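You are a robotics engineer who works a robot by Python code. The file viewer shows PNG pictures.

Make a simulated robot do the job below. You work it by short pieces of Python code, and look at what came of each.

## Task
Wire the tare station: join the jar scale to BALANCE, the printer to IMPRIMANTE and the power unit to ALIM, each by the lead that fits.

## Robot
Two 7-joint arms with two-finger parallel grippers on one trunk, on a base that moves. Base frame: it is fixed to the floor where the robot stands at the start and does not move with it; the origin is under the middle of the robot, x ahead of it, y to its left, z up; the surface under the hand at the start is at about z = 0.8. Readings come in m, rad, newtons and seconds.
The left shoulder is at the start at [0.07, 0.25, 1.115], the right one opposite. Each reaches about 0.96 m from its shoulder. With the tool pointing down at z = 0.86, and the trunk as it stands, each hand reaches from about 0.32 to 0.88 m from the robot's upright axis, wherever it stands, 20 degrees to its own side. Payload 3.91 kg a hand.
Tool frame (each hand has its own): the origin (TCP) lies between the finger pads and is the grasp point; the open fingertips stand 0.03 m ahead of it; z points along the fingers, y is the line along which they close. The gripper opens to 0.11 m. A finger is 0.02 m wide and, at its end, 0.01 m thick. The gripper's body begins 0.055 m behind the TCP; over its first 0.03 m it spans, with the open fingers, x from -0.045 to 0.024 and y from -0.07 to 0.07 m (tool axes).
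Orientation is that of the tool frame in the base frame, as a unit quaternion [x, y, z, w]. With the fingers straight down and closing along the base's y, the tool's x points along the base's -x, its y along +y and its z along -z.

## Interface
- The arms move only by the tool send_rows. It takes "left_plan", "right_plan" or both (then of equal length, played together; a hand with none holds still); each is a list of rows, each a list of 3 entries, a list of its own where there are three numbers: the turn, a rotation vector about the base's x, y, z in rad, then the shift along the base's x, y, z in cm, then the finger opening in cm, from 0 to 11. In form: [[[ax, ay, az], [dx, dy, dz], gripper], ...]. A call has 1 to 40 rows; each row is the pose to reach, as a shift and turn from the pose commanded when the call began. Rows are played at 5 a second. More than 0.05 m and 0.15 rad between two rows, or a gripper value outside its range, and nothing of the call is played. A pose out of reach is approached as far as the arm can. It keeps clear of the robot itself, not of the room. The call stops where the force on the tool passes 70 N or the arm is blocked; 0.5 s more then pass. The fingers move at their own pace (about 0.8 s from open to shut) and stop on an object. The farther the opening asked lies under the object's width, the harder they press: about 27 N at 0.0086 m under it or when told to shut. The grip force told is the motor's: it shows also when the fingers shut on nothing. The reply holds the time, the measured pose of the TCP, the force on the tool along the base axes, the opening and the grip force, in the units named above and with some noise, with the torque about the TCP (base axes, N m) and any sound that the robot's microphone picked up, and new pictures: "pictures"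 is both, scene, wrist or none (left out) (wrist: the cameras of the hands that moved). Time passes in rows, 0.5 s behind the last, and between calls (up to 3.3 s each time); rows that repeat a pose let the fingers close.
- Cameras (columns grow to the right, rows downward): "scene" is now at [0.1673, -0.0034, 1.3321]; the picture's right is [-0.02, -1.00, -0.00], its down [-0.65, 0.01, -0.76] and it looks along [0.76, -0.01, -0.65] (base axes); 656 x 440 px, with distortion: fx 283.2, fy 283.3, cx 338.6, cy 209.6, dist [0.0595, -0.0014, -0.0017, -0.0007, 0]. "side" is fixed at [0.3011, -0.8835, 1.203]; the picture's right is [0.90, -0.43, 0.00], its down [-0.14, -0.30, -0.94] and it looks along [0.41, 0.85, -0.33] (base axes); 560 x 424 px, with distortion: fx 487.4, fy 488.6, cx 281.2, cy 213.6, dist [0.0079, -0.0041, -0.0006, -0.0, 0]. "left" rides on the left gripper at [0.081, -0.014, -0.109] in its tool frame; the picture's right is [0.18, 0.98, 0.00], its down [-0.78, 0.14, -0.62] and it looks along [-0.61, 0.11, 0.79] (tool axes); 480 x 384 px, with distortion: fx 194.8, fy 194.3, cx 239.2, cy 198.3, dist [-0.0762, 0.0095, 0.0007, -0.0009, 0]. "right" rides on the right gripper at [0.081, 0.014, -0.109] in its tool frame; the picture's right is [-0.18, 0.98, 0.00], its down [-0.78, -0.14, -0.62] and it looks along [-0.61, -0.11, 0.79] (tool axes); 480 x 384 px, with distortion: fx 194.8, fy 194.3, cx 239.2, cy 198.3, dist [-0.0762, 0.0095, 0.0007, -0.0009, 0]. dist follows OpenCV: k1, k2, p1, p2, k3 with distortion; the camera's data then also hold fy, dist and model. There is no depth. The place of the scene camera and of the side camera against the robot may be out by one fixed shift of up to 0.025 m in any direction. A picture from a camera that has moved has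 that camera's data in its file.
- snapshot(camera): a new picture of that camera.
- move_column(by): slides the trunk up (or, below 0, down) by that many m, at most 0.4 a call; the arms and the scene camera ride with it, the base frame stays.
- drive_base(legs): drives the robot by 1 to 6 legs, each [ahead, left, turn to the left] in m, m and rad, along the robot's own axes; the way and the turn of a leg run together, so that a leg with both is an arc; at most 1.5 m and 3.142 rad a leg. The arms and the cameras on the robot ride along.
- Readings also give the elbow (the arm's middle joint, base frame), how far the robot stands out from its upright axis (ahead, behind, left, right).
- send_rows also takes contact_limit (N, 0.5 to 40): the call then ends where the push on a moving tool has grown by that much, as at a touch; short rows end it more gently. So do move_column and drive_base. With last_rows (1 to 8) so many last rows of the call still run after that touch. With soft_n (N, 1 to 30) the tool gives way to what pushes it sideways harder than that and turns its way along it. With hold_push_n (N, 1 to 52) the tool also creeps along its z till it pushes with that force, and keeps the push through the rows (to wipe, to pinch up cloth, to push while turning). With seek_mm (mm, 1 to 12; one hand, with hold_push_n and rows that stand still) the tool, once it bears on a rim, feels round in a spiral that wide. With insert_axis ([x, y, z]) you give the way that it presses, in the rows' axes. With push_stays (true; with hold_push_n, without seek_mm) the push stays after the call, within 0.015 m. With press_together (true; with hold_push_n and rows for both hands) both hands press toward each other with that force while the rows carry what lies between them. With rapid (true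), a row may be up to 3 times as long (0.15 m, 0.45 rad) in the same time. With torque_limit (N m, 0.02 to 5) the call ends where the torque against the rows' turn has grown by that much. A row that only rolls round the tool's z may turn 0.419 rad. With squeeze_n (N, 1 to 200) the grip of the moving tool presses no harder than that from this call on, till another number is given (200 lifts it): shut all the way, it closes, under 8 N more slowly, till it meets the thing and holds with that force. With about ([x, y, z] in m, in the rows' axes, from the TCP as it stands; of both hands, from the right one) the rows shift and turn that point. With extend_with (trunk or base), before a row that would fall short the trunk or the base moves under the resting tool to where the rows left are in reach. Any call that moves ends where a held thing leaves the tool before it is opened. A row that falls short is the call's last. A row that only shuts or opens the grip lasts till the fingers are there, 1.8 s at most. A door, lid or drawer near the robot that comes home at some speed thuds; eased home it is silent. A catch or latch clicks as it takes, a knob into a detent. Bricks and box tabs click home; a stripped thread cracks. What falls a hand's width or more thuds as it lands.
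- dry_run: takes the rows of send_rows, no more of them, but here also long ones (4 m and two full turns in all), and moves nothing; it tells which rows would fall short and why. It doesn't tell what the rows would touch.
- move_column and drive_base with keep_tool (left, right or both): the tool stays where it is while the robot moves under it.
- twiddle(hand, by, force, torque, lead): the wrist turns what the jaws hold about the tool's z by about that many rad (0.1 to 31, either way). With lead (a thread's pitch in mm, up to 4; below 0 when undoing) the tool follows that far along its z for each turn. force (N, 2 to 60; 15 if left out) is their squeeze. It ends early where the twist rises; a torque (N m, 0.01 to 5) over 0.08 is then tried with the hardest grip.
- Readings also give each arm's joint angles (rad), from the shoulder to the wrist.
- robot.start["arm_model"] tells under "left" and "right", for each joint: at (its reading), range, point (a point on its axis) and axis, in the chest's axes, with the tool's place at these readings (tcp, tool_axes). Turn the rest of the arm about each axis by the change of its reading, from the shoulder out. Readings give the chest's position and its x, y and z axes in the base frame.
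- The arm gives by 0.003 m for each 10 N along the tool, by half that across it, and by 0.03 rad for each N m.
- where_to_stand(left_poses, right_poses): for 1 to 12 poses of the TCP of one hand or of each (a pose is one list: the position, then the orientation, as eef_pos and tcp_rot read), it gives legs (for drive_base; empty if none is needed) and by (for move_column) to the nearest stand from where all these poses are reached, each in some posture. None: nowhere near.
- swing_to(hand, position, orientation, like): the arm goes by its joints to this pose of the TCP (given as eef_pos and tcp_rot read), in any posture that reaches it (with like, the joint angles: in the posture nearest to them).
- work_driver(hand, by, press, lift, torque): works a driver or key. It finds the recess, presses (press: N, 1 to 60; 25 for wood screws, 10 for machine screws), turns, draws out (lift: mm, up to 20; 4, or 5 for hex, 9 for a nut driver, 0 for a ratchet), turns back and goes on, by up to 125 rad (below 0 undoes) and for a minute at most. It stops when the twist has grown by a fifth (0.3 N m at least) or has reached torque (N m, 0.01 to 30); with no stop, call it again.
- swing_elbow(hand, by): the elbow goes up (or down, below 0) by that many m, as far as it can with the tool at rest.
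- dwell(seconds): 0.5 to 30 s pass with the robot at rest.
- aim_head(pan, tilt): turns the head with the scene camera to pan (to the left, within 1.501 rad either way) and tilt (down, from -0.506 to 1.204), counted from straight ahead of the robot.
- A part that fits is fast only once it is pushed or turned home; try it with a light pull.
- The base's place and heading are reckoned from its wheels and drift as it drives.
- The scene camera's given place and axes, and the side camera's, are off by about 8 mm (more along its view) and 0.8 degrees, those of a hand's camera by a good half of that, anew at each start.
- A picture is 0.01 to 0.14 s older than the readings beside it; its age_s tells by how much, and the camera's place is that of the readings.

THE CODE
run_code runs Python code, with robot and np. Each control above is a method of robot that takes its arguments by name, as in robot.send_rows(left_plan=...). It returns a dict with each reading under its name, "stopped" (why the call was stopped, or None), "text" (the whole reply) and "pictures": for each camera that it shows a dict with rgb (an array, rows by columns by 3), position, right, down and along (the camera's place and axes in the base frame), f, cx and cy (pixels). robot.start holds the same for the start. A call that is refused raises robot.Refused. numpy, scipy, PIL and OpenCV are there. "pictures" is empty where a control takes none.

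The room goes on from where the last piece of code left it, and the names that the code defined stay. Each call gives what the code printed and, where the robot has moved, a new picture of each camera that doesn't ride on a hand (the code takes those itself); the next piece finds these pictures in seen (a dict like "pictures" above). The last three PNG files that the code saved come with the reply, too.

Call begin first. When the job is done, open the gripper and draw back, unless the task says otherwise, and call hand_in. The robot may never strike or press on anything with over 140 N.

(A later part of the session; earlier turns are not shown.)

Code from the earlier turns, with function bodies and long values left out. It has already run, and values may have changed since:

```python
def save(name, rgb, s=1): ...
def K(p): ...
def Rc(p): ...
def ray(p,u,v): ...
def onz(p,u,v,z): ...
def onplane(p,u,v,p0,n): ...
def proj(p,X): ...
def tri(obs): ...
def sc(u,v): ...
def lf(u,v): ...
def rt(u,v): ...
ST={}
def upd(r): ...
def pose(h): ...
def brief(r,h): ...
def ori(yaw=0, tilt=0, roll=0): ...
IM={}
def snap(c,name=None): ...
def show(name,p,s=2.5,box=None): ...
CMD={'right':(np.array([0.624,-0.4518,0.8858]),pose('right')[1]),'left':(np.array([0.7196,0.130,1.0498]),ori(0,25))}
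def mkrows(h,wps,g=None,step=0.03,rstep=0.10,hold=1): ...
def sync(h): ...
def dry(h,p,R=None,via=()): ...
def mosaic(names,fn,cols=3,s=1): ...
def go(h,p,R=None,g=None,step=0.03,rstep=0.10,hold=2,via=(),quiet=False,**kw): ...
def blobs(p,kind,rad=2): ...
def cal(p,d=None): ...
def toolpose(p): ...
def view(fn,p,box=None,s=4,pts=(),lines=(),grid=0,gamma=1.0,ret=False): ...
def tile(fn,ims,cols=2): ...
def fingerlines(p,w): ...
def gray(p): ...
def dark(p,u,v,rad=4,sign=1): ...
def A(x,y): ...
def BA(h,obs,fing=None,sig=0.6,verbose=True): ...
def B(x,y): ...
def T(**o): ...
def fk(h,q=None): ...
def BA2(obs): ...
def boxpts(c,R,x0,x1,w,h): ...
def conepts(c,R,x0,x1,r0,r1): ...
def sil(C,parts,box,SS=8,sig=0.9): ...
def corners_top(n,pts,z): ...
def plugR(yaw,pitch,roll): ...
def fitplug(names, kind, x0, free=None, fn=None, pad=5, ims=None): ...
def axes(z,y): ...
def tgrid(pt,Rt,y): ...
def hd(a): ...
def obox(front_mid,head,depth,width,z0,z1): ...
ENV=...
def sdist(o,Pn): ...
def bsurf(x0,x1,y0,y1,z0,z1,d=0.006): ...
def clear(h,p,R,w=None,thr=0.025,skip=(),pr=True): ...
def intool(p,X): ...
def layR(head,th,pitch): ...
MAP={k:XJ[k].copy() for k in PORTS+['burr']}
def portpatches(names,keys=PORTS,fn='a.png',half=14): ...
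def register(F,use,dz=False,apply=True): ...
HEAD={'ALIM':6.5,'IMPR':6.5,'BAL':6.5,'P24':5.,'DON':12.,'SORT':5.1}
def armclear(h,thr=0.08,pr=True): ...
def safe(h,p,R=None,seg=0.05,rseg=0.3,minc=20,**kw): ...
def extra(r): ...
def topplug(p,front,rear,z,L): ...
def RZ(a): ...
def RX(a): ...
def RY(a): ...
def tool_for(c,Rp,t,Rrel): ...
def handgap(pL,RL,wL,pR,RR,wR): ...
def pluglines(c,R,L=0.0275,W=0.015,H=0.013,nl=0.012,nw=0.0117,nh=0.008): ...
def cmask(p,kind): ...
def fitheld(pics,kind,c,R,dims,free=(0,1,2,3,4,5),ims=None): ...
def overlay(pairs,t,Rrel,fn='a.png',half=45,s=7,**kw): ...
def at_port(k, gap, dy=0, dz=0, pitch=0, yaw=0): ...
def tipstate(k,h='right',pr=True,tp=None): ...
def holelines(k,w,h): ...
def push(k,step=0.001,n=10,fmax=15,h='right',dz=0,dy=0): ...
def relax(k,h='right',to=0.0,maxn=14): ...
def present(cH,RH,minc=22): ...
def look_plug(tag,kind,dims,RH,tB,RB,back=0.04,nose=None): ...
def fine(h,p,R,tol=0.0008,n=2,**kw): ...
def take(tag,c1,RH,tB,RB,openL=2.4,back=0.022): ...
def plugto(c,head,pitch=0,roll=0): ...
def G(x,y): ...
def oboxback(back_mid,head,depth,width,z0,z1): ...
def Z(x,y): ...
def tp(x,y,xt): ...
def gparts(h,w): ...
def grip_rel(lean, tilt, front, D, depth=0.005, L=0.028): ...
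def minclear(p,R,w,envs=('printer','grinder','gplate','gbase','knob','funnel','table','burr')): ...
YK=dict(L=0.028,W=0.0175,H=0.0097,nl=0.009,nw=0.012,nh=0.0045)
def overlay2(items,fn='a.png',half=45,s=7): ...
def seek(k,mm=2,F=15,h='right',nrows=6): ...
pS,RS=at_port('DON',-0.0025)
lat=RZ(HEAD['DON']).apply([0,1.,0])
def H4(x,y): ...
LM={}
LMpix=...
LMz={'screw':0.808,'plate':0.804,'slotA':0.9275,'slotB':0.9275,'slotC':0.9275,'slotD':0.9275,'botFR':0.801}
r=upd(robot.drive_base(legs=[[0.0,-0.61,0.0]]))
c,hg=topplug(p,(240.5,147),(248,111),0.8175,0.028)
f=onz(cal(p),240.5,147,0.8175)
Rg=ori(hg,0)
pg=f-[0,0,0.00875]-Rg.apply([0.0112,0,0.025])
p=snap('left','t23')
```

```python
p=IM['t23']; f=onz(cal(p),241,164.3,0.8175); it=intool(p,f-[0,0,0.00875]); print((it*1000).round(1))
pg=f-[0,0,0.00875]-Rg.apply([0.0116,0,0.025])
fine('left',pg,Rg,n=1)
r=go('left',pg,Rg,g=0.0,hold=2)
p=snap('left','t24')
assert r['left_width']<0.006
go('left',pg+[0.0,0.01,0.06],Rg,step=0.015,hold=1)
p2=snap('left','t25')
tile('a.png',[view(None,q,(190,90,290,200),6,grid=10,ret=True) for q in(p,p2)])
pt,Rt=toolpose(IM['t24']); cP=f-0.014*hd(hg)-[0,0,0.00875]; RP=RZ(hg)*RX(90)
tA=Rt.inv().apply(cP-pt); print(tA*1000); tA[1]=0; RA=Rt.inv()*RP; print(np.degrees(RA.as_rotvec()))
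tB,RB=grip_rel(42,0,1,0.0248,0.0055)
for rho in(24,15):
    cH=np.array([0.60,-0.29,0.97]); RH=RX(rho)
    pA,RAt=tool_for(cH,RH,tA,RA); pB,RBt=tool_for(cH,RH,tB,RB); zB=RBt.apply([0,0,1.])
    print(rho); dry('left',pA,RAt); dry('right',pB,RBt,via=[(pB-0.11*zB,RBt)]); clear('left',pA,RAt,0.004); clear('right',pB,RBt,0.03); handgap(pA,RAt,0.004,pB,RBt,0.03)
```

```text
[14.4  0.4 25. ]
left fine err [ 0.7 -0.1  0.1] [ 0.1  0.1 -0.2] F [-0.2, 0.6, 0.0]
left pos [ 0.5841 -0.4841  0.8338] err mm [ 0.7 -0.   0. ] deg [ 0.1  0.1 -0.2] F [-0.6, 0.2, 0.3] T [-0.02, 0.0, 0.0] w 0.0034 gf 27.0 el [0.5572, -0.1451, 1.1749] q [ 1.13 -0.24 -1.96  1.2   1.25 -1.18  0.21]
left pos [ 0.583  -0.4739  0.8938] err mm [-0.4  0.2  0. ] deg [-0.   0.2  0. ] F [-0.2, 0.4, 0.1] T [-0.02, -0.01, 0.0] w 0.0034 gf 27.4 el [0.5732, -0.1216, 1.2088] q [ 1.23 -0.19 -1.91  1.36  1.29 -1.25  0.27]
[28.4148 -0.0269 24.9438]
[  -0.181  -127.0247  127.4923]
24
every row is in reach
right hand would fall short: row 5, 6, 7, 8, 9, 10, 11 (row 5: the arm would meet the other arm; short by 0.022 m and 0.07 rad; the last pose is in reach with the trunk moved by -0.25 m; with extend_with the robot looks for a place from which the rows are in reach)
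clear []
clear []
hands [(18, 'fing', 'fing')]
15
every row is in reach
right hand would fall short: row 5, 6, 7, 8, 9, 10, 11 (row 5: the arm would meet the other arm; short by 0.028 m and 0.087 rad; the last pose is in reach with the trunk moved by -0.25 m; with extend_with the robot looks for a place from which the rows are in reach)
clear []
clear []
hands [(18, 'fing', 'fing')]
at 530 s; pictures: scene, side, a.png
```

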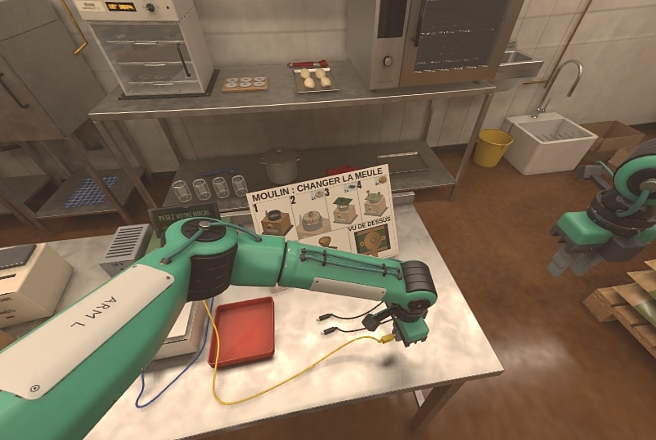

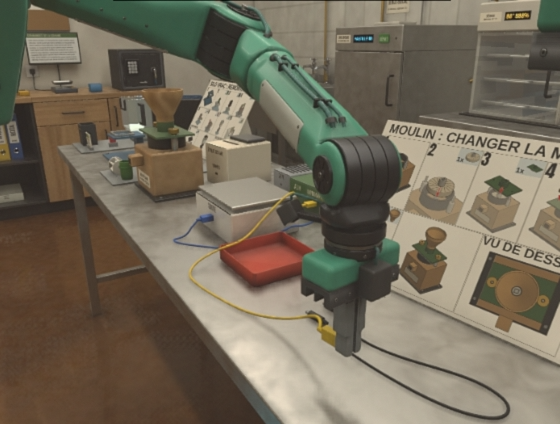

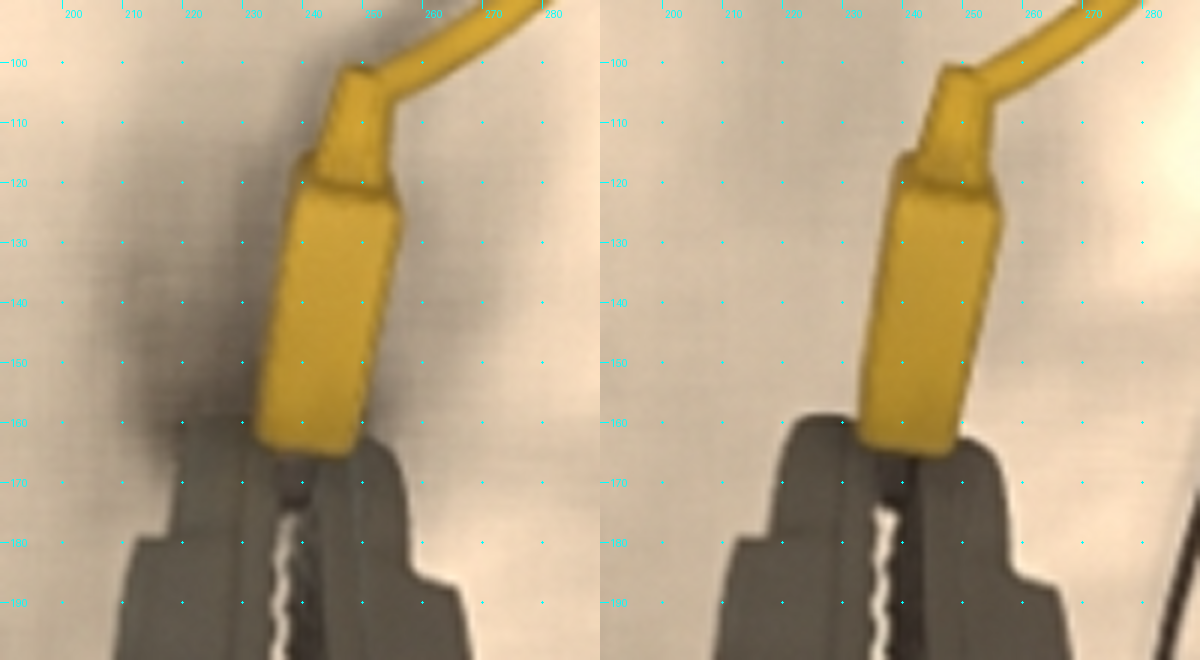

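```python
for k,o in ENV.items(): print(k,o[0],np.round(o[1],3),[ (np.round(np.degrees(x.as_rotvec()),1) if hasattr(x,'as_rotvec') else x) for x in o[2:]])
print(LM,LMz,LMpix)
```

```text
table box [0.732 0.037 0.78 ] [array([0. , 0. , 5.9]), array([0.29, 1.3 , 0.02])]
scale box [0.692 0.12  0.845] [array([0. , 0. , 5.8]), array([0.0845, 0.0975, 0.045 ])]
term box [0.922 0.103 0.84 ] [array([0. , 0. , 7.2]), array([0.0625, 0.113 , 0.0405])]
screen box [0.963 0.112 0.92 ] [array([0. , 0. , 7.2]), array([0.025 , 0.0925, 0.05  ])]
power box [0.93  0.29  0.836] [array([0. , 0. , 5.7]), array([0.0725, 0.045 , 0.036 ])]
printer box [0.812 0.493 0.863] [array([ 0. ,  0. , 13.1]), array([0.079 , 0.061 , 0.0632])]
grinder box [0.601 0.505 0.866] [array([0. , 0. , 5.9]), array([0.073 , 0.084 , 0.0655])]
gplate box [0.6   0.51  0.967] [array([0. , 0. , 5.9]), array([0.055 , 0.0875, 0.005 ])]
funnel cone [0.6   0.507 0.   ] [0.99, 1.09, 0.024, 0.066]
burr cone [0.752 0.311 0.   ] [0.8, 0.84, 0.045, 0.012]
tray box [ 0.651 -0.076  0.816] [array([0. , 0. , 0.7]), array([0.085 , 0.07  , 0.0165])]
poster box [ 0.881 -0.301  0.93 ] [array([ 0. ,  0. , 12.7]), array([0.08, 0.2 , 0.13])]
gbase box [0.601 0.511 0.804] [array([0. , 0. , 5.9]), array([0.079 , 0.108 , 0.0035])]
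knob cone [0.608 0.447 0.   ] [0.97, 0.985, 0.016, 0.016]
{'screw': array([-0.0806, -0.0421, -0.0322]), 'plate': array([-0.0605, -0.0541, -0.0362]), 'slotA': array([ 0.0548, -0.0423,  0.0873]), 'slotB': array([ 0.0474, -0.0424,  0.0873]), 'slotC': array([0.0474, 0.0384, 0.0873]), 'slotD': array([0.0545, 0.0383, 0.0873]), 'botFR': array([-0.0025, -0.0589, -0.0392])} {'screw': 0.808, 'plate': 0.804, 'slotA': 0.9275, 'slotB': 0.9275, 'slotC': 0.9275, 'slotD': 0.9275, 'botFR': 0.801} {'screw': (288.91472931033644, 158.7003980811732), 'plate': (298.875, 144.375), 'slotA': (171.625, 44.125), 'slotB': (176.125, 58.375), 'slotC': (127.875, 73.125), 'slotD': (124.125, 64.125), 'botFR': (304.125, 92.125)}
at 530 s; pictures: none, as the robot has not moved
```

```python
a=snap('scene','s_now'); b=snap('side','d_now'); c=snap('left','l_now')
view('a.png',a,s=2); view('b.png',b,s=2); view('c.png',c,s=2)
print(ST['left_width'],ST['left_gripper_force'],ST['left_wrist_force'],ST['left_joint angles'],ST['right_joint angles'],ST['chest position'])
```

```text
0.0034 27.4 [-0.2, 0.4, 0.1] [1.232, -0.188, -1.911, 1.358, 1.286, -1.246, 0.272] [1.103, 1.553, -1.133, 2.159, -1.597, 1.553, 0.641] [0.1518, -0.2988, 1.3448]
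at 530 s; pictures: a.png, b.png, c.png
```

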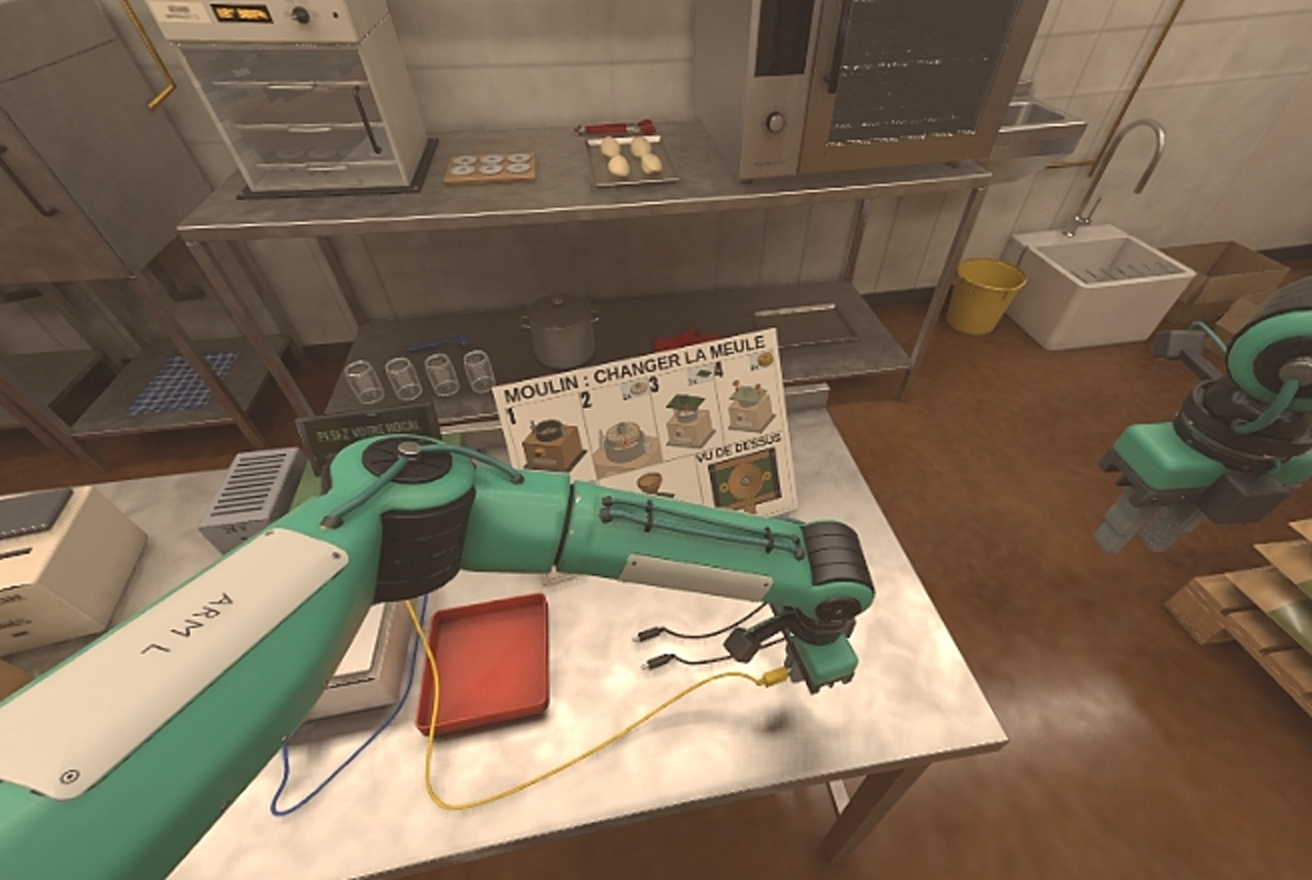

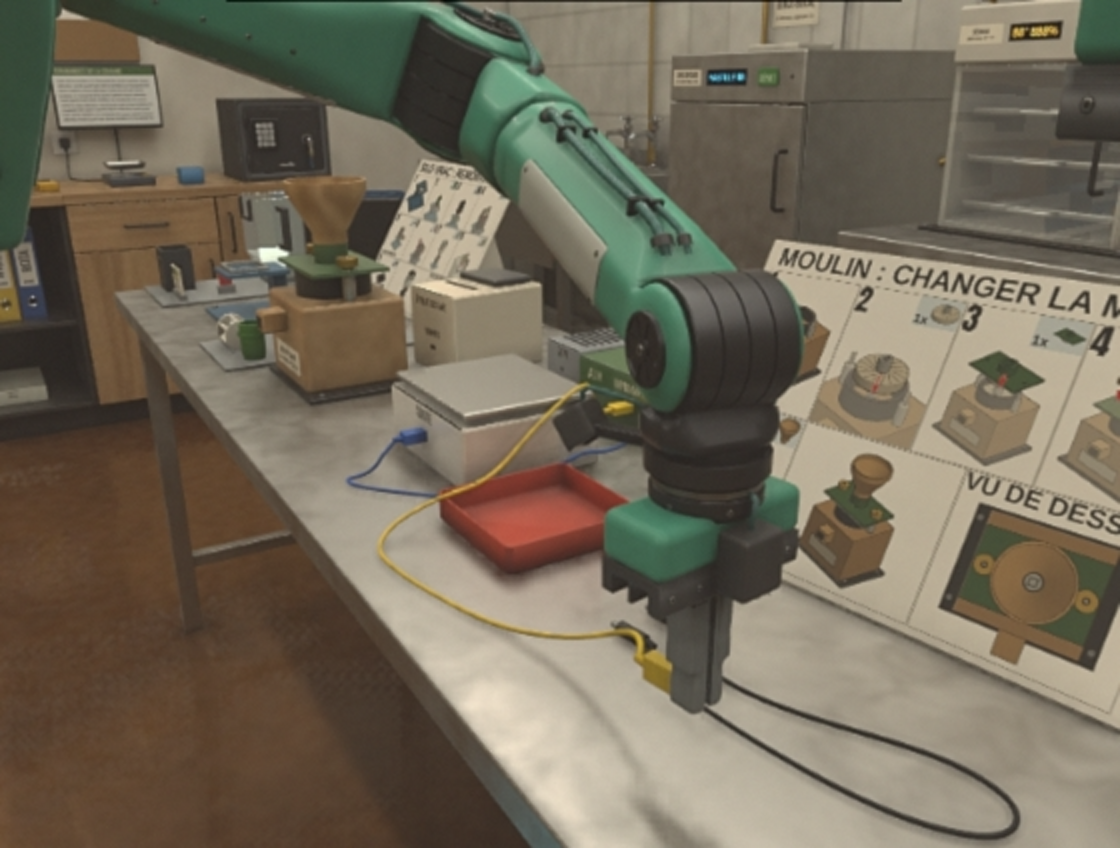

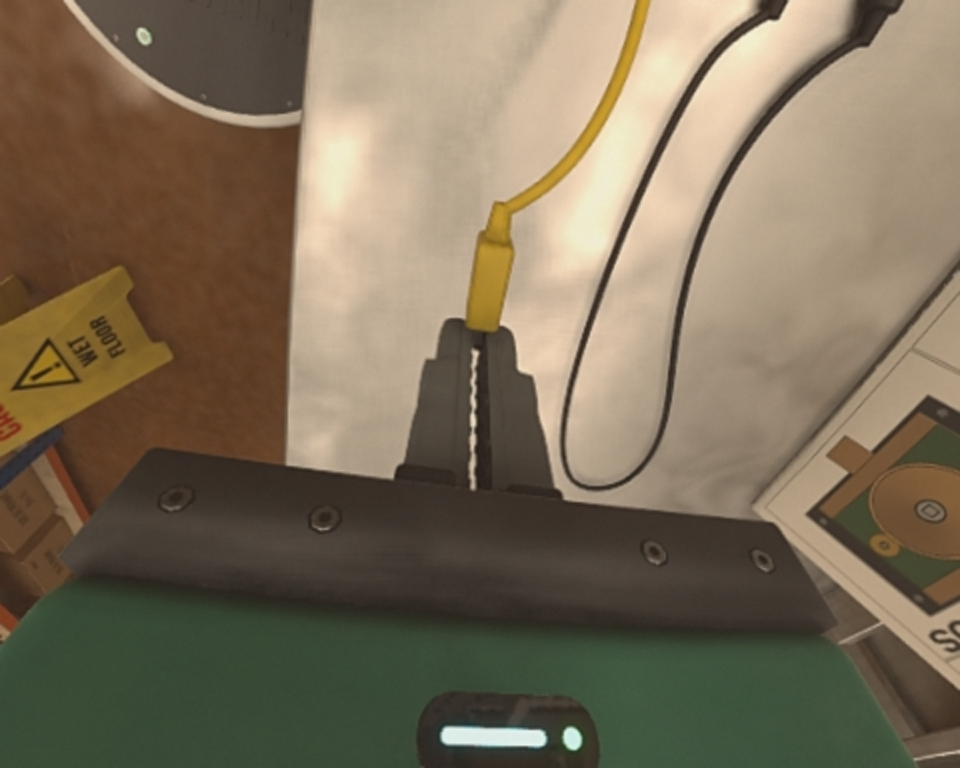

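```python
tA=np.array([0.0275,0,0.0249])
cH=np.array([0.60,-0.29,0.97]); RH=RX(24)
pA,RAt=tool_for(cH,RH,tA,RA); print('A',pA,RAt.as_matrix().round(2))
pB,RBt=tool_for(cH,RH,tB,RB); print('B',pB,RBt.as_matrix().round(2))
handgap(pA,RAt,0.007,pB,RBt,0.03); clear('left',pA,RAt,0.007); clear('right',pB,RBt,0.03)
dry('left',pA,RAt)
print(np.degrees((RAt*CMD['left'][1].inv()).as_rotvec()))
```

```text
A [ 0.6275 -0.2673  0.9801] [[-1.    0.   -0.  ]
 [ 0.    0.4  -0.92]
 [-0.   -0.92 -0.4 ]]
B [ 0.5892 -0.3124  0.98  ] [[ 1.    0.    0.  ]
 [ 0.   -0.41  0.91]
 [ 0.   -0.91 -0.41]]
hands [(17, 'fing', 'fing')]
clear []
clear []
every row is in reach
[-55.5923  43.9679  67.3336]
at 530 s; pictures: scene, side
```

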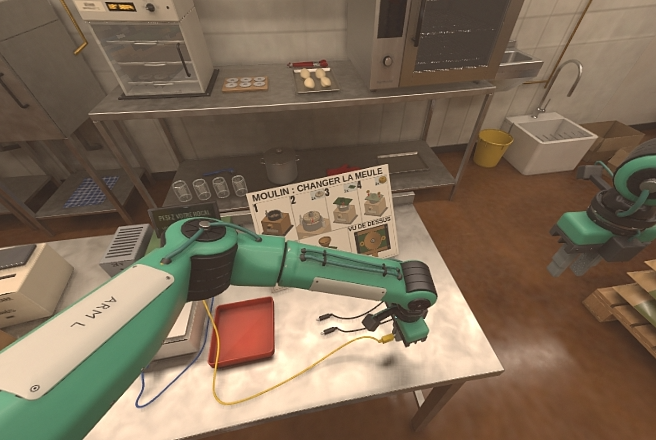

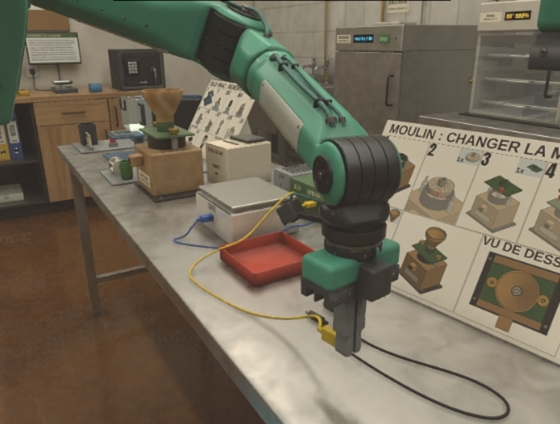

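```python
go('left',CMD['left'][0]+[0.02,0.03,0.07],hold=0,quiet=True)
pA,RAt=present(cH,RH)
zB=RBt.apply([0,0,1.])
dry('right',pB,RBt,via=[(pB-0.11*zB,RBt)])
print(ST['chest position'])
```

```text
clear []
left pos [ 0.6283 -0.2668  0.9804] err mm [0.8 0.5 0.3] deg [ 0.2 -0.3  0.2] F [-0.6, 0.0, 0.0] T [-0.03, 0.04, -0.01] w 0.0034 gf 27.0 el [0.4239, 0.2095, 1.1259] q [ 0.78  0.71 -1.32  1.81  1.95 -0.58  0.39]
arm left []
every row is in reach
[0.1504, -0.2971, 1.3438]
at 538 s; pictures: scene, side
```

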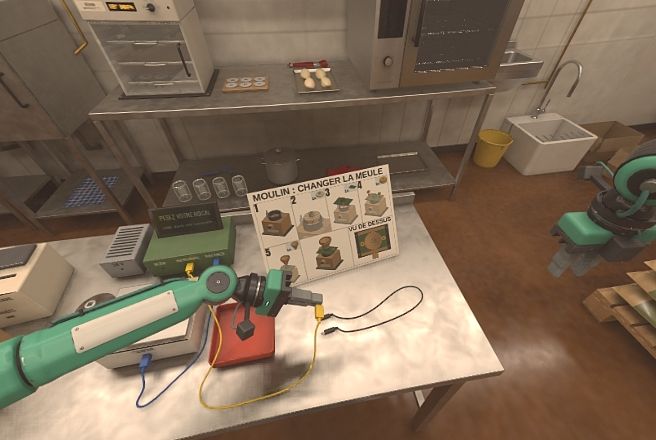

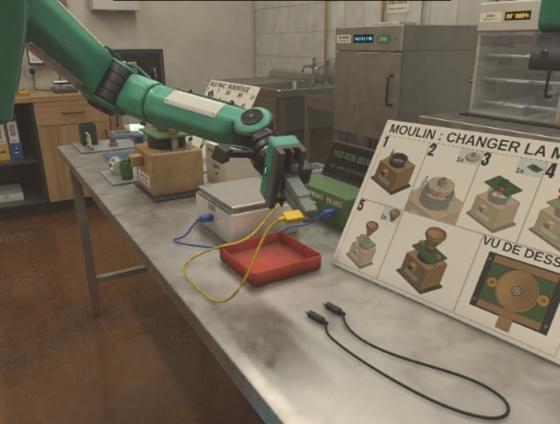

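```python
c1,R1_,ims=look_plug('Y2','y',(0.028,0.0175,0.010),RH,tB,RB)
tile('a.png',ims); print(c1)
view('b.png',IM['Y2'],s=2)
```

```text
hands [(17, 'fing', 'fing')]
clear []
every row is in reach
right pos [ 0.588  -0.4095  1.0244] err mm [-2.1  3.  -0.4] deg [-0.1 -0.1 -0.1] F [-0.4, 0.0, 0.0] T [0.04, 0.02, 0.03] w 0.0304 gf 0.0 el [0.3764, -0.8785, 1.1855] q [ 0.68  1.07 -1.2   2.06 -1.05  0.58  0.3 ]
arm right []
right pos [ 0.5885 -0.3474  0.9967] err mm [-1.6  1.1  0.4] deg [-0.1 -0.1 -0.1] F [-0.2, -0.3, 0.9] T [0.02, 0.0, 0.0] w 0.0304 gf 0.0 el [0.413, -0.8425, 1.1539] q [ 0.72  0.91 -1.31  2.01 -1.23  0.49  0.45]
arm right []
c [ 0.6001 -0.2892  0.9722] ypr [ 0.5  0.4 24. ] LWH [28.  17.5 10. ] rms 0.145
d in plug frame [-1.9097  2.0866  0.5384] [-0.0465  0.7851  0.1209]
[ 0.6001 -0.2892  0.9722]
at 542 s; pictures: scene, side, a.png, b.png
```

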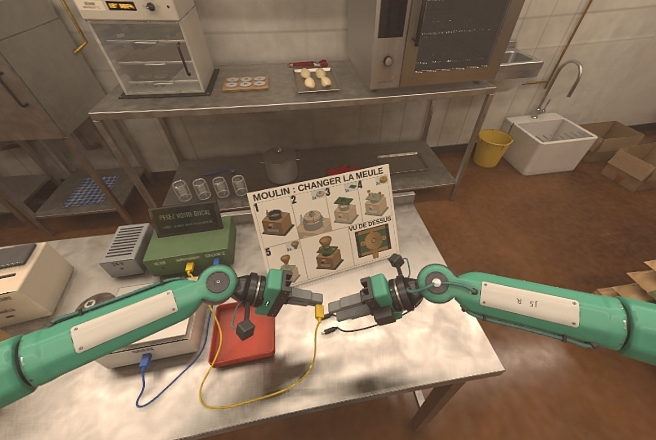

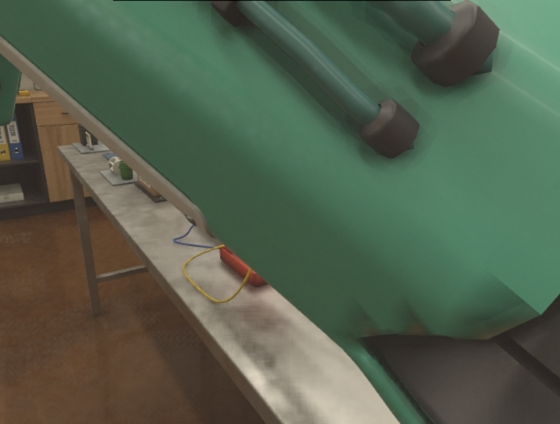

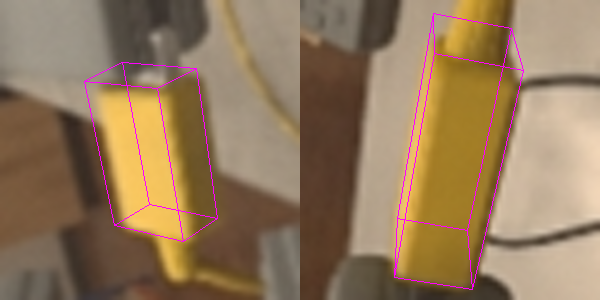

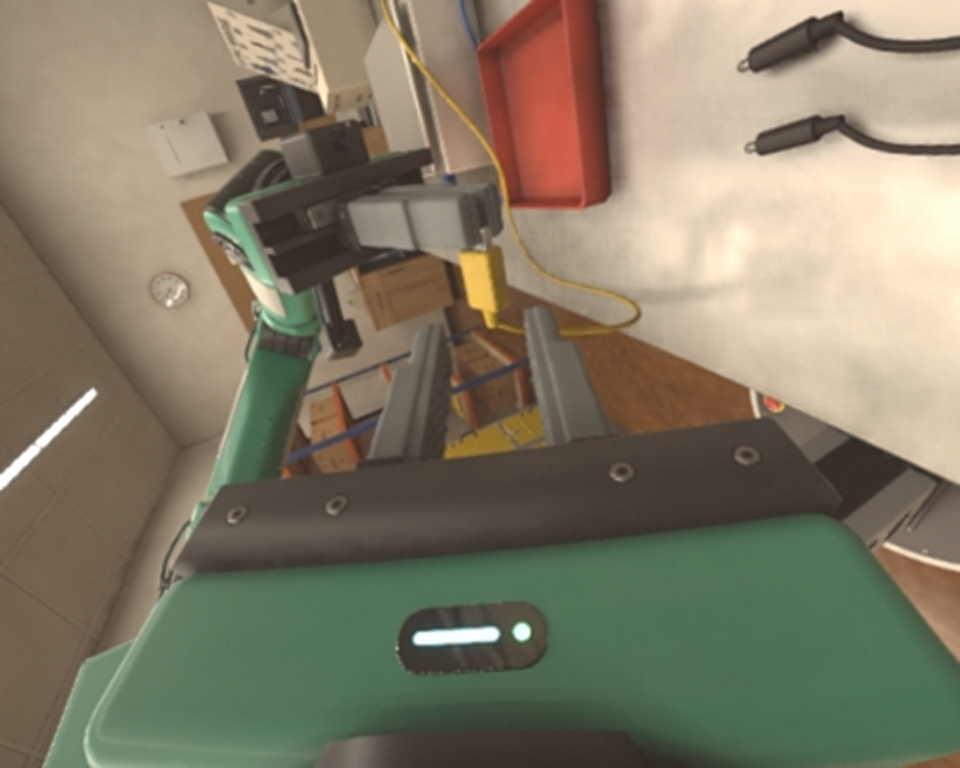

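```python
pB,RBt=tool_for(c1,RH,tB,RB); zB=RBt.apply([0,0,1.]); a=RH.apply([1.,0,0])
fine('right',pB-0.014*zB,RBt,step=0.01)
snap('right','Y2p')
r=go('right',pB,RBt,step=0.004,hold=2,contact_limit=3); print(r['stopped'])
snap('right','Y2q'); snap('left','Y2qL')
pt,Rt=toolpose(IM['Y2q']); t=Rt.inv().apply(c1-pt); print(t*1000)
overlay2([('Y2p','Y2q',t,RB,0.0304,YK),('Y2q','Y2q',t,RB,0.0304,YK),('Y2qL','Y2q',t,RB,0.0304,YK)])
```

```text
right fine err [-1.   0.8  0.5] [-0.1 -0.1 -0.1] F [-0.6, 1.3, 1.2]
right pos [ 0.59   -0.3114  0.9823] err mm [0.7 0.1 0.1] deg [-0.1 -0.1 -0.1] F [0.1, 0.3, -0.1] T [0.0, -0.01, 0.01] w 0.0304 gf 0.0 el [0.4323, -0.8146, 1.1359] q [ 0.74  0.82 -1.36  1.97 -1.32  0.44  0.53]
None
[ 8.9773 -0.6966 26.1573]
at 547 s; pictures: scene, side, a.png
```

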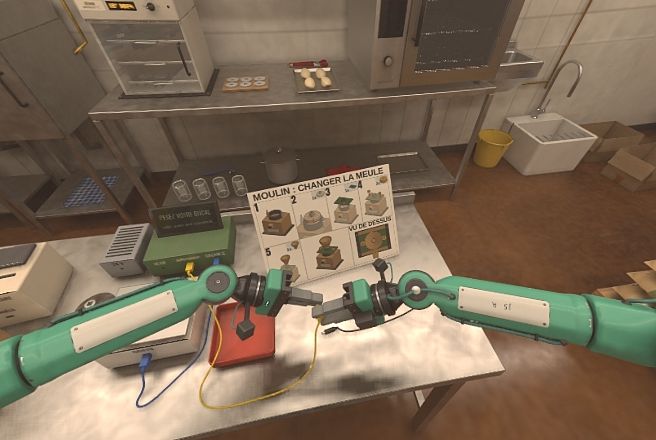

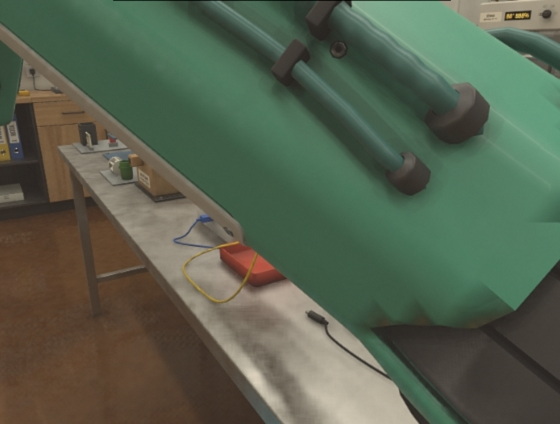

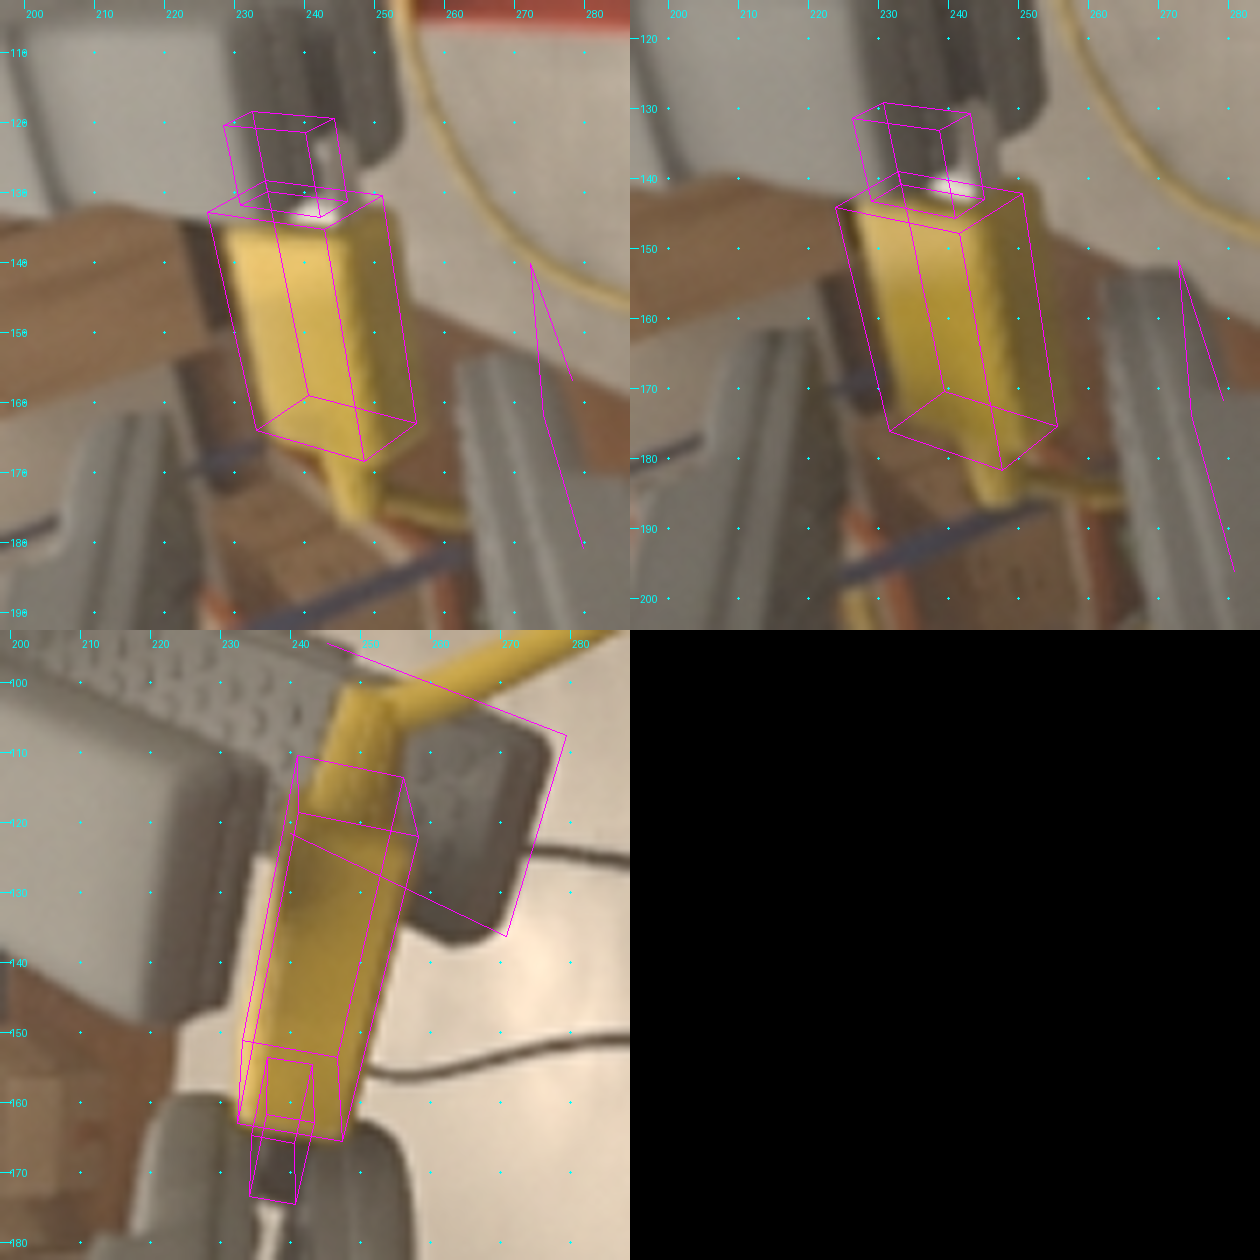

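```python
for n in ['Y2','Y2p','Y2q']:
    print(n,toolpose(IM[n])[0],IM[n]['tcp'][0])
ims=[]
c2,R2_=fitheld(['Y2q'],'y',c1,R1_,(0.028,0.0165,0.0097),free=(0,1,2),ims=ims)
pt,Rt=toolpose(IM['Y2q']); print('t',Rt.inv().apply(c2-pt)*1000)
c3,R3_=fitheld(['Y2','Y2p','Y2q','Y2L'],'y',c1,R1_,(0.028,0.0165,0.0097),free=(0,1,2,3,4,5,7),ims=ims)
print('t',Rt.inv().apply(c3-pt)*1000)
tile('a.png',ims,3)
```

```text
Y2 [ 0.5878 -0.3477  0.9981] [ 0.5885 -0.3474  0.9967]
Y2p [ 0.5877 -0.3253  0.9894] [ 0.5883 -0.3235  0.9884]
Y2q [ 0.5911 -0.3133  0.9822] [ 0.59   -0.3114  0.9823]
c [ 0.6063 -0.3087  0.9775] ypr [ 0.5  0.4 24. ] LWH [28.  16.5  9.7] rms 0.205
t [15.2242  2.468   6.2047]
c [ 0.5978 -0.29    0.9718] ypr [ 4.3 -1.9 23.8] LWH [28.  20.6  9.7] rms 0.19
t [ 6.5946  0.0288 25.4955]
at 547 s; pictures: a.png
```

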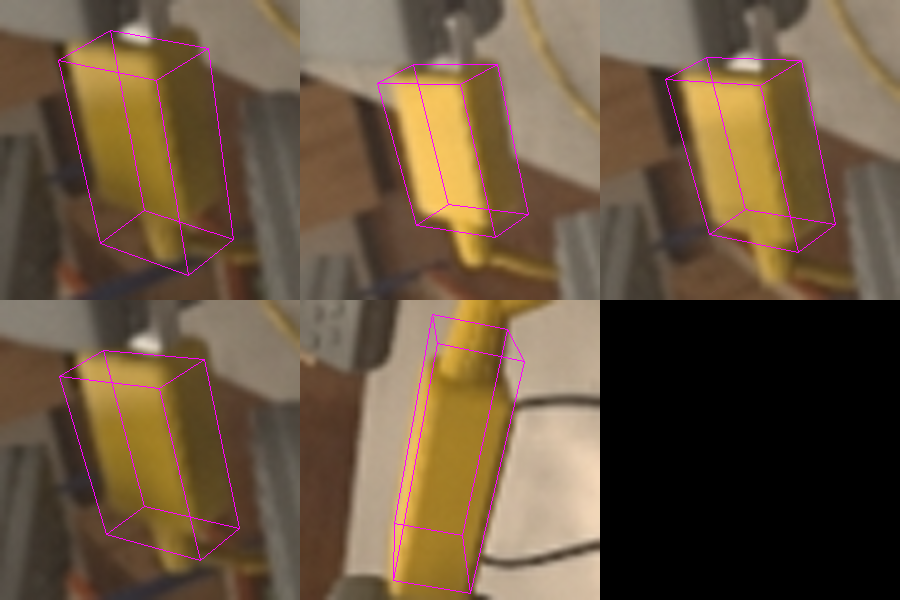

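```python
YV=dict(YK); YV['W']=0.0165; YV['nl']=0.007
overlay2([('Y2q','Y2q',np.array([0.0108,0,0.0245]),RB,0.0304,YV),('Y2q','Y2q',np.array([0.0108,0.001,0.0245]),RB,0.0304,YV)],half=35,s=9)
print(pose('right'),pose('left'))
```

```text
(array([ 0.59  , -0.3114,  0.9823]), Rotation.from_matrix(array([[ 1.    ,  0.0011,  0.0017],
                            [-0.0011, -0.408 ,  0.913 ],
                            [ 0.0017, -0.913 , -0.408 ]]))) (array([ 0.6278, -0.2664,  0.9807]), Rotation.from_matrix(array([[-1.    ,  0.0049,  0.0039],
                            [-0.0016,  0.4055, -0.9141],
                            [-0.0061, -0.9141, -0.4055]])))
at 547 s; pictures: a.png
```

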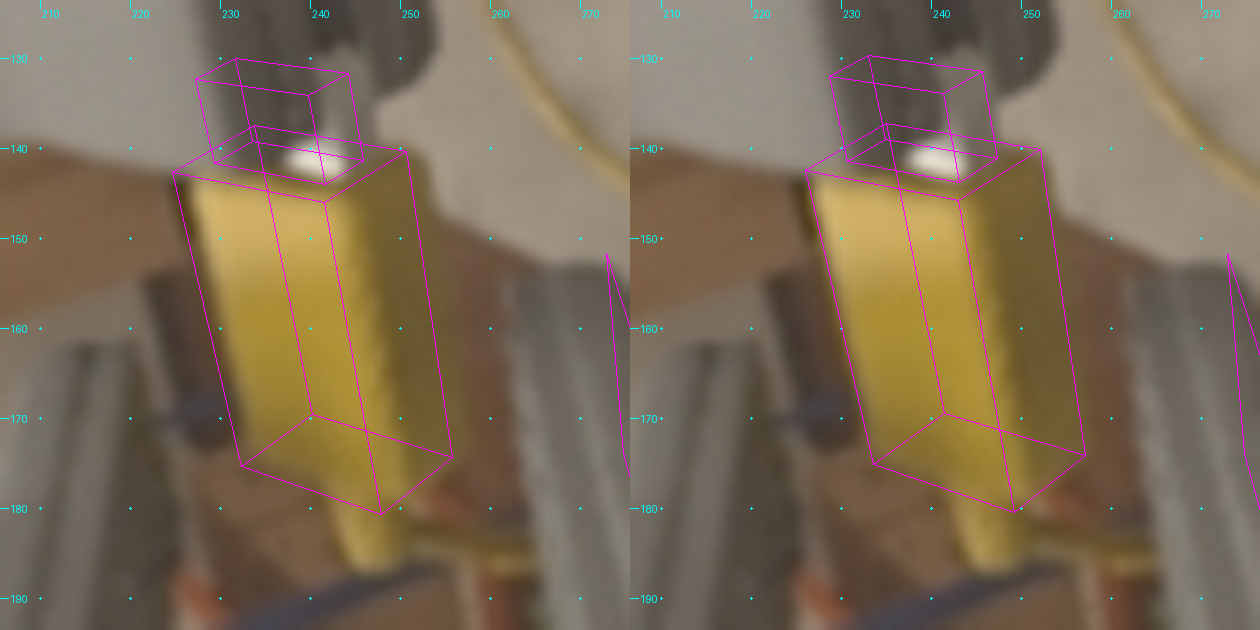

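```python
p_=CMD['right'][0]+RBt.apply([0,0.0012,0.001])
go('right',p_,RBt,hold=2)
r=go('right',p_,RBt,g=0.0,hold=4); print('left F',r['left_wrist_force'],r['left_wrist_torque'],r['left_width'])
snap('right','Y2a')
r=upd(robot.dwell(seconds=2)); print(r['right_width'],r['right_wrist_force'],r['left_wrist_force'])
overlay2([('Y2a','Y2a',np.array([0.0108,0,0.0235]),RB,r['right_width'],YV)],half=35,s=9)
```

```text
right pos [ 0.5897 -0.3105  0.98  ] err mm [ 0.4  0.6 -0.7] deg [-0.1 -0.1 -0.1] F [0.0, 0.2, -1.2] T [-0.01, -0.02, -0.01] w 0.0304 gf 0.0 el [0.4328, -0.814, 1.1355] q [ 0.74  0.82 -1.37  1.97 -1.32  0.44  0.53]
right pos [ 0.5898 -0.3107  0.98  ] err mm [ 0.5  0.4 -0.7] deg [-0.1  0.  -0. ] F [-0.5, -1.1, -0.5] T [-0.01, 0.02, -0.01] w 0.0194 gf 26.3 el [0.4328, -0.814, 1.1355] q [ 0.74  0.82 -1.37  1.97 -1.32  0.44  0.53]
left F [1.5, -0.8, 0.6] [0.01, -0.04, 0.0] 0.0034
0.0194 [-0.3, 0.2, 0.3] [0.7, -0.6, -0.5]
at 551 s; pictures: scene, side, a.png
```

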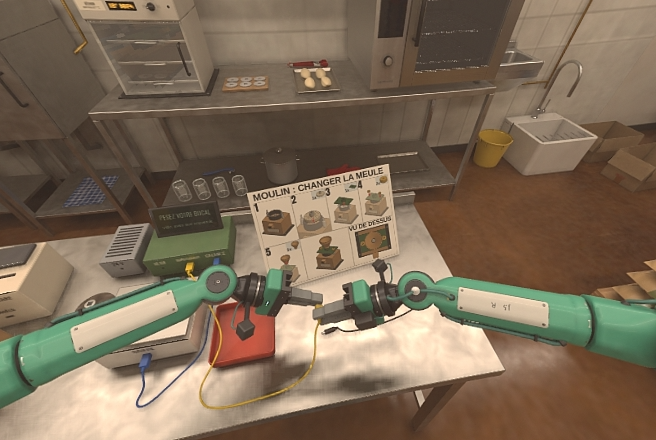

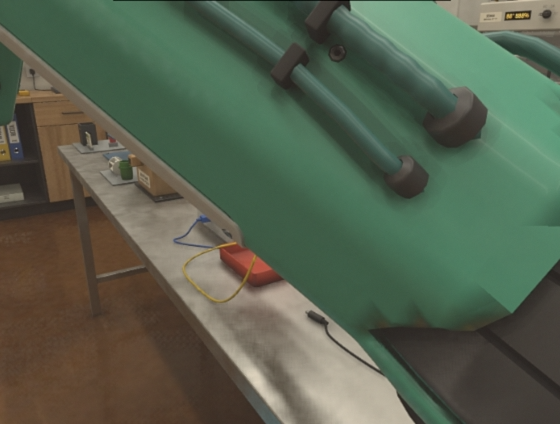

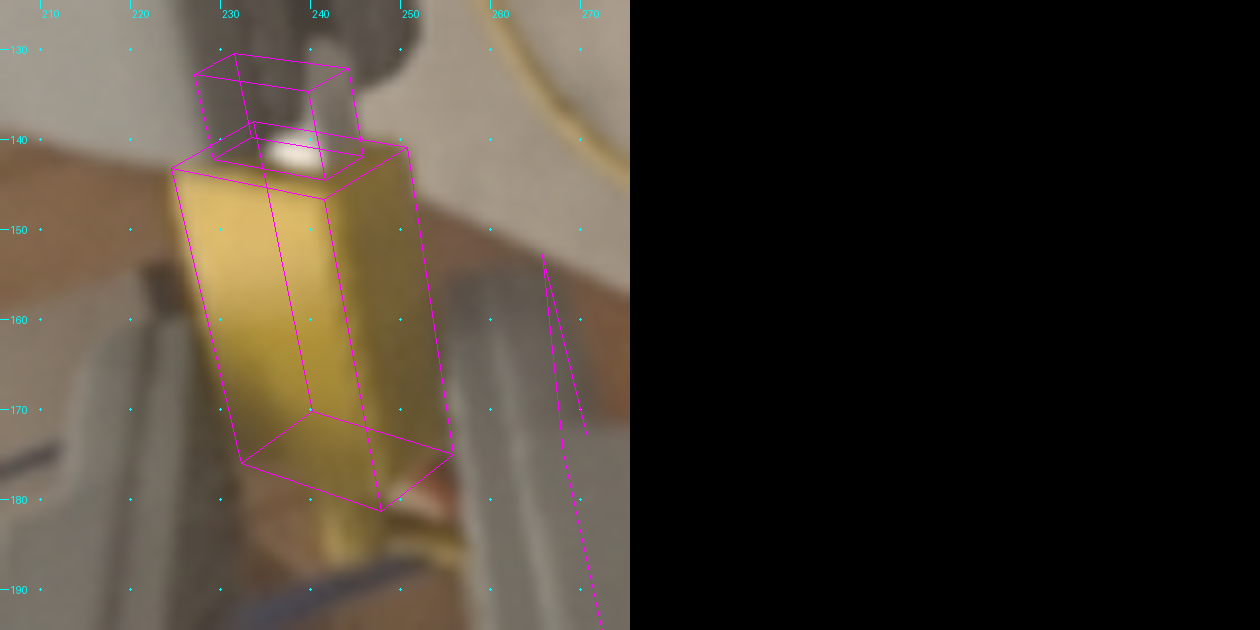

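```python
r=go('left',*CMD['left'],g=0.9,hold=2); print(r['right_width'])
for i in range(4):
    r=upd(robot.dwell(seconds=3)); print(r['right_width'],r['right_gripper_force'],r['right_wrist_force'])
snap('right','Y2b'); snap('left','Y2bL')
overlay2([('Y2b','Y2b',np.array([0.0113,0,0.0235]),RB,r['right_width'],YV),('Y2bL','Y2b',np.array([0.0113,0,0.0235]),RB,r['right_width'],YV)],half=35,s=9)
```

```text
left pos [ 0.627  -0.2678  0.9806] err mm [-0.5 -0.5  0.5] deg [ 0.1 -0.2  0.1] F [0.4, -0.3, 0.7] T [-0.01, 0.02, 0.0] w 0.0085 gf 0.2 el [0.4276, 0.2103, 1.1258] q [ 0.78  0.71 -1.33  1.81  1.94 -0.58  0.4 ]
0.0194
0.0194 27.1 [0.4, -0.2, -0.5]
0.0194 26.5 [-0.6, -0.1, 0.1]
0.0194 27.3 [0.5, 0.5, 0.2]
0.0194 27.0 [-0.3, 0.3, 0.3]
at 564 s; pictures: scene, side, a.png
```

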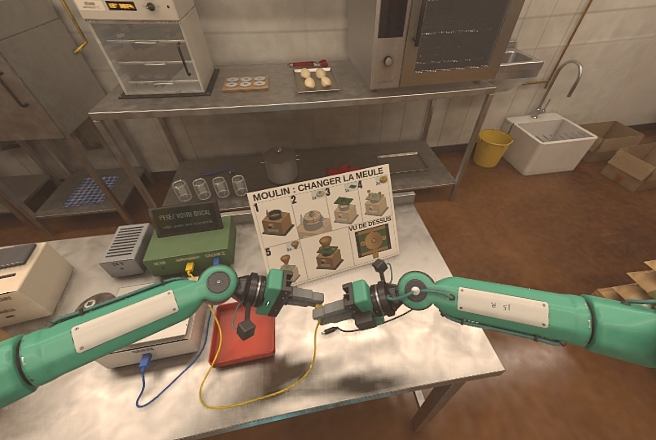

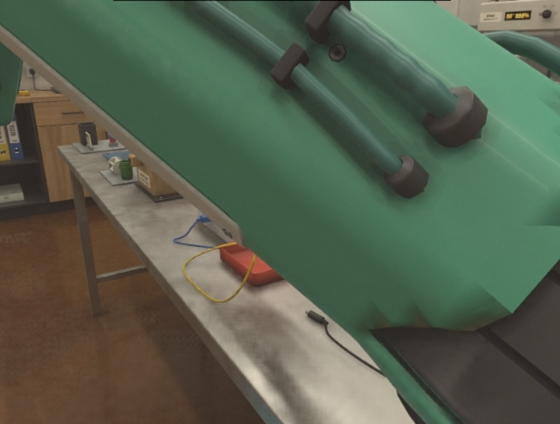

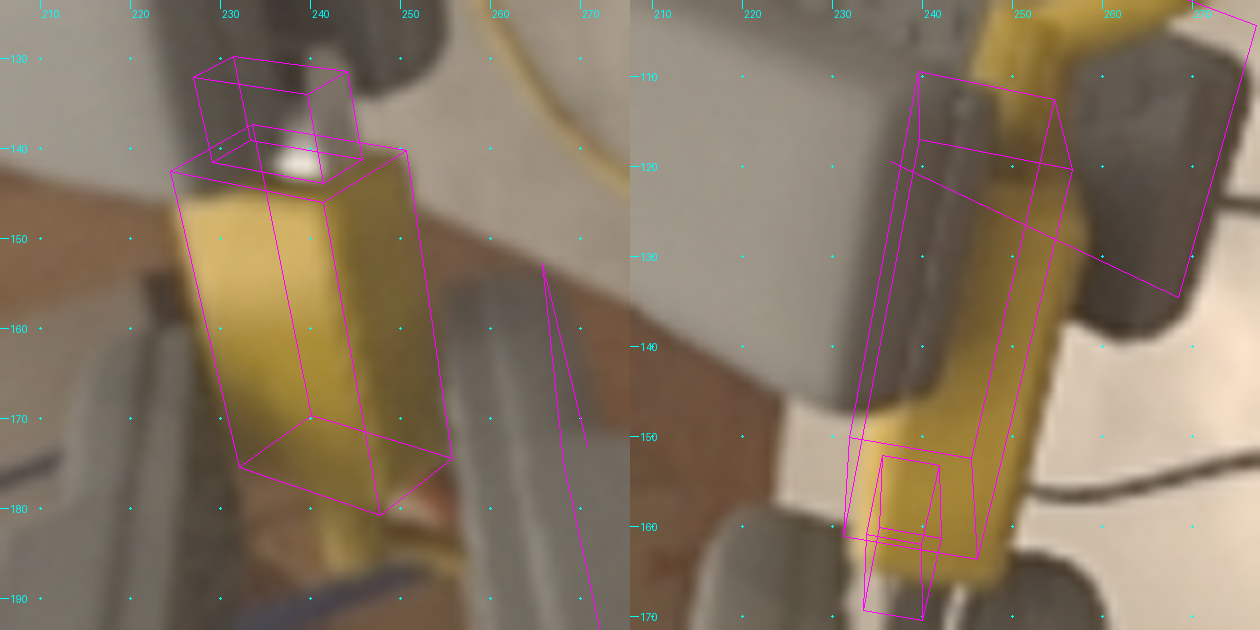

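```python
go('left',*CMD['left'],g=2.4,hold=1)
go('right',CMD['right'][0]-0.022*a,RBt,step=0.008,hold=3); snap('right','Y2c'); snap('left','Y2cL')
tY=np.array([0.0113,0,0.0235])
overlay2([('Y2c','Y2c',tY,RB,0.0194,YV),('Y2cL','Y2c',tY,RB,0.0194,YV)],half=35,s=9)
```

```text
left pos [ 0.6268 -0.2678  0.9804] err mm [-0.7 -0.5  0.3] deg [ 0.1 -0.2  0.1] F [0.8, -0.1, 0.0] T [0.0, 0.0, 0.03] w 0.0237 gf 0.1 el [0.4276, 0.2103, 1.1258] q [ 0.78  0.71 -1.33  1.81  1.94 -0.58  0.4 ]
right pos [ 0.5672 -0.3107  0.9796] err mm [-0.1  0.4 -1.1] deg [-0.1 -0.1 -0.1] F [0.8, -0.7, 1.1] T [0.01, -0.05, -0.02] w 0.0194 gf 27.1 el [0.4262, -0.8184, 1.139] q [ 0.74  0.84 -1.4   2.02 -1.39  0.4   0.59]
at 566 s; pictures: scene, side, a.png
```

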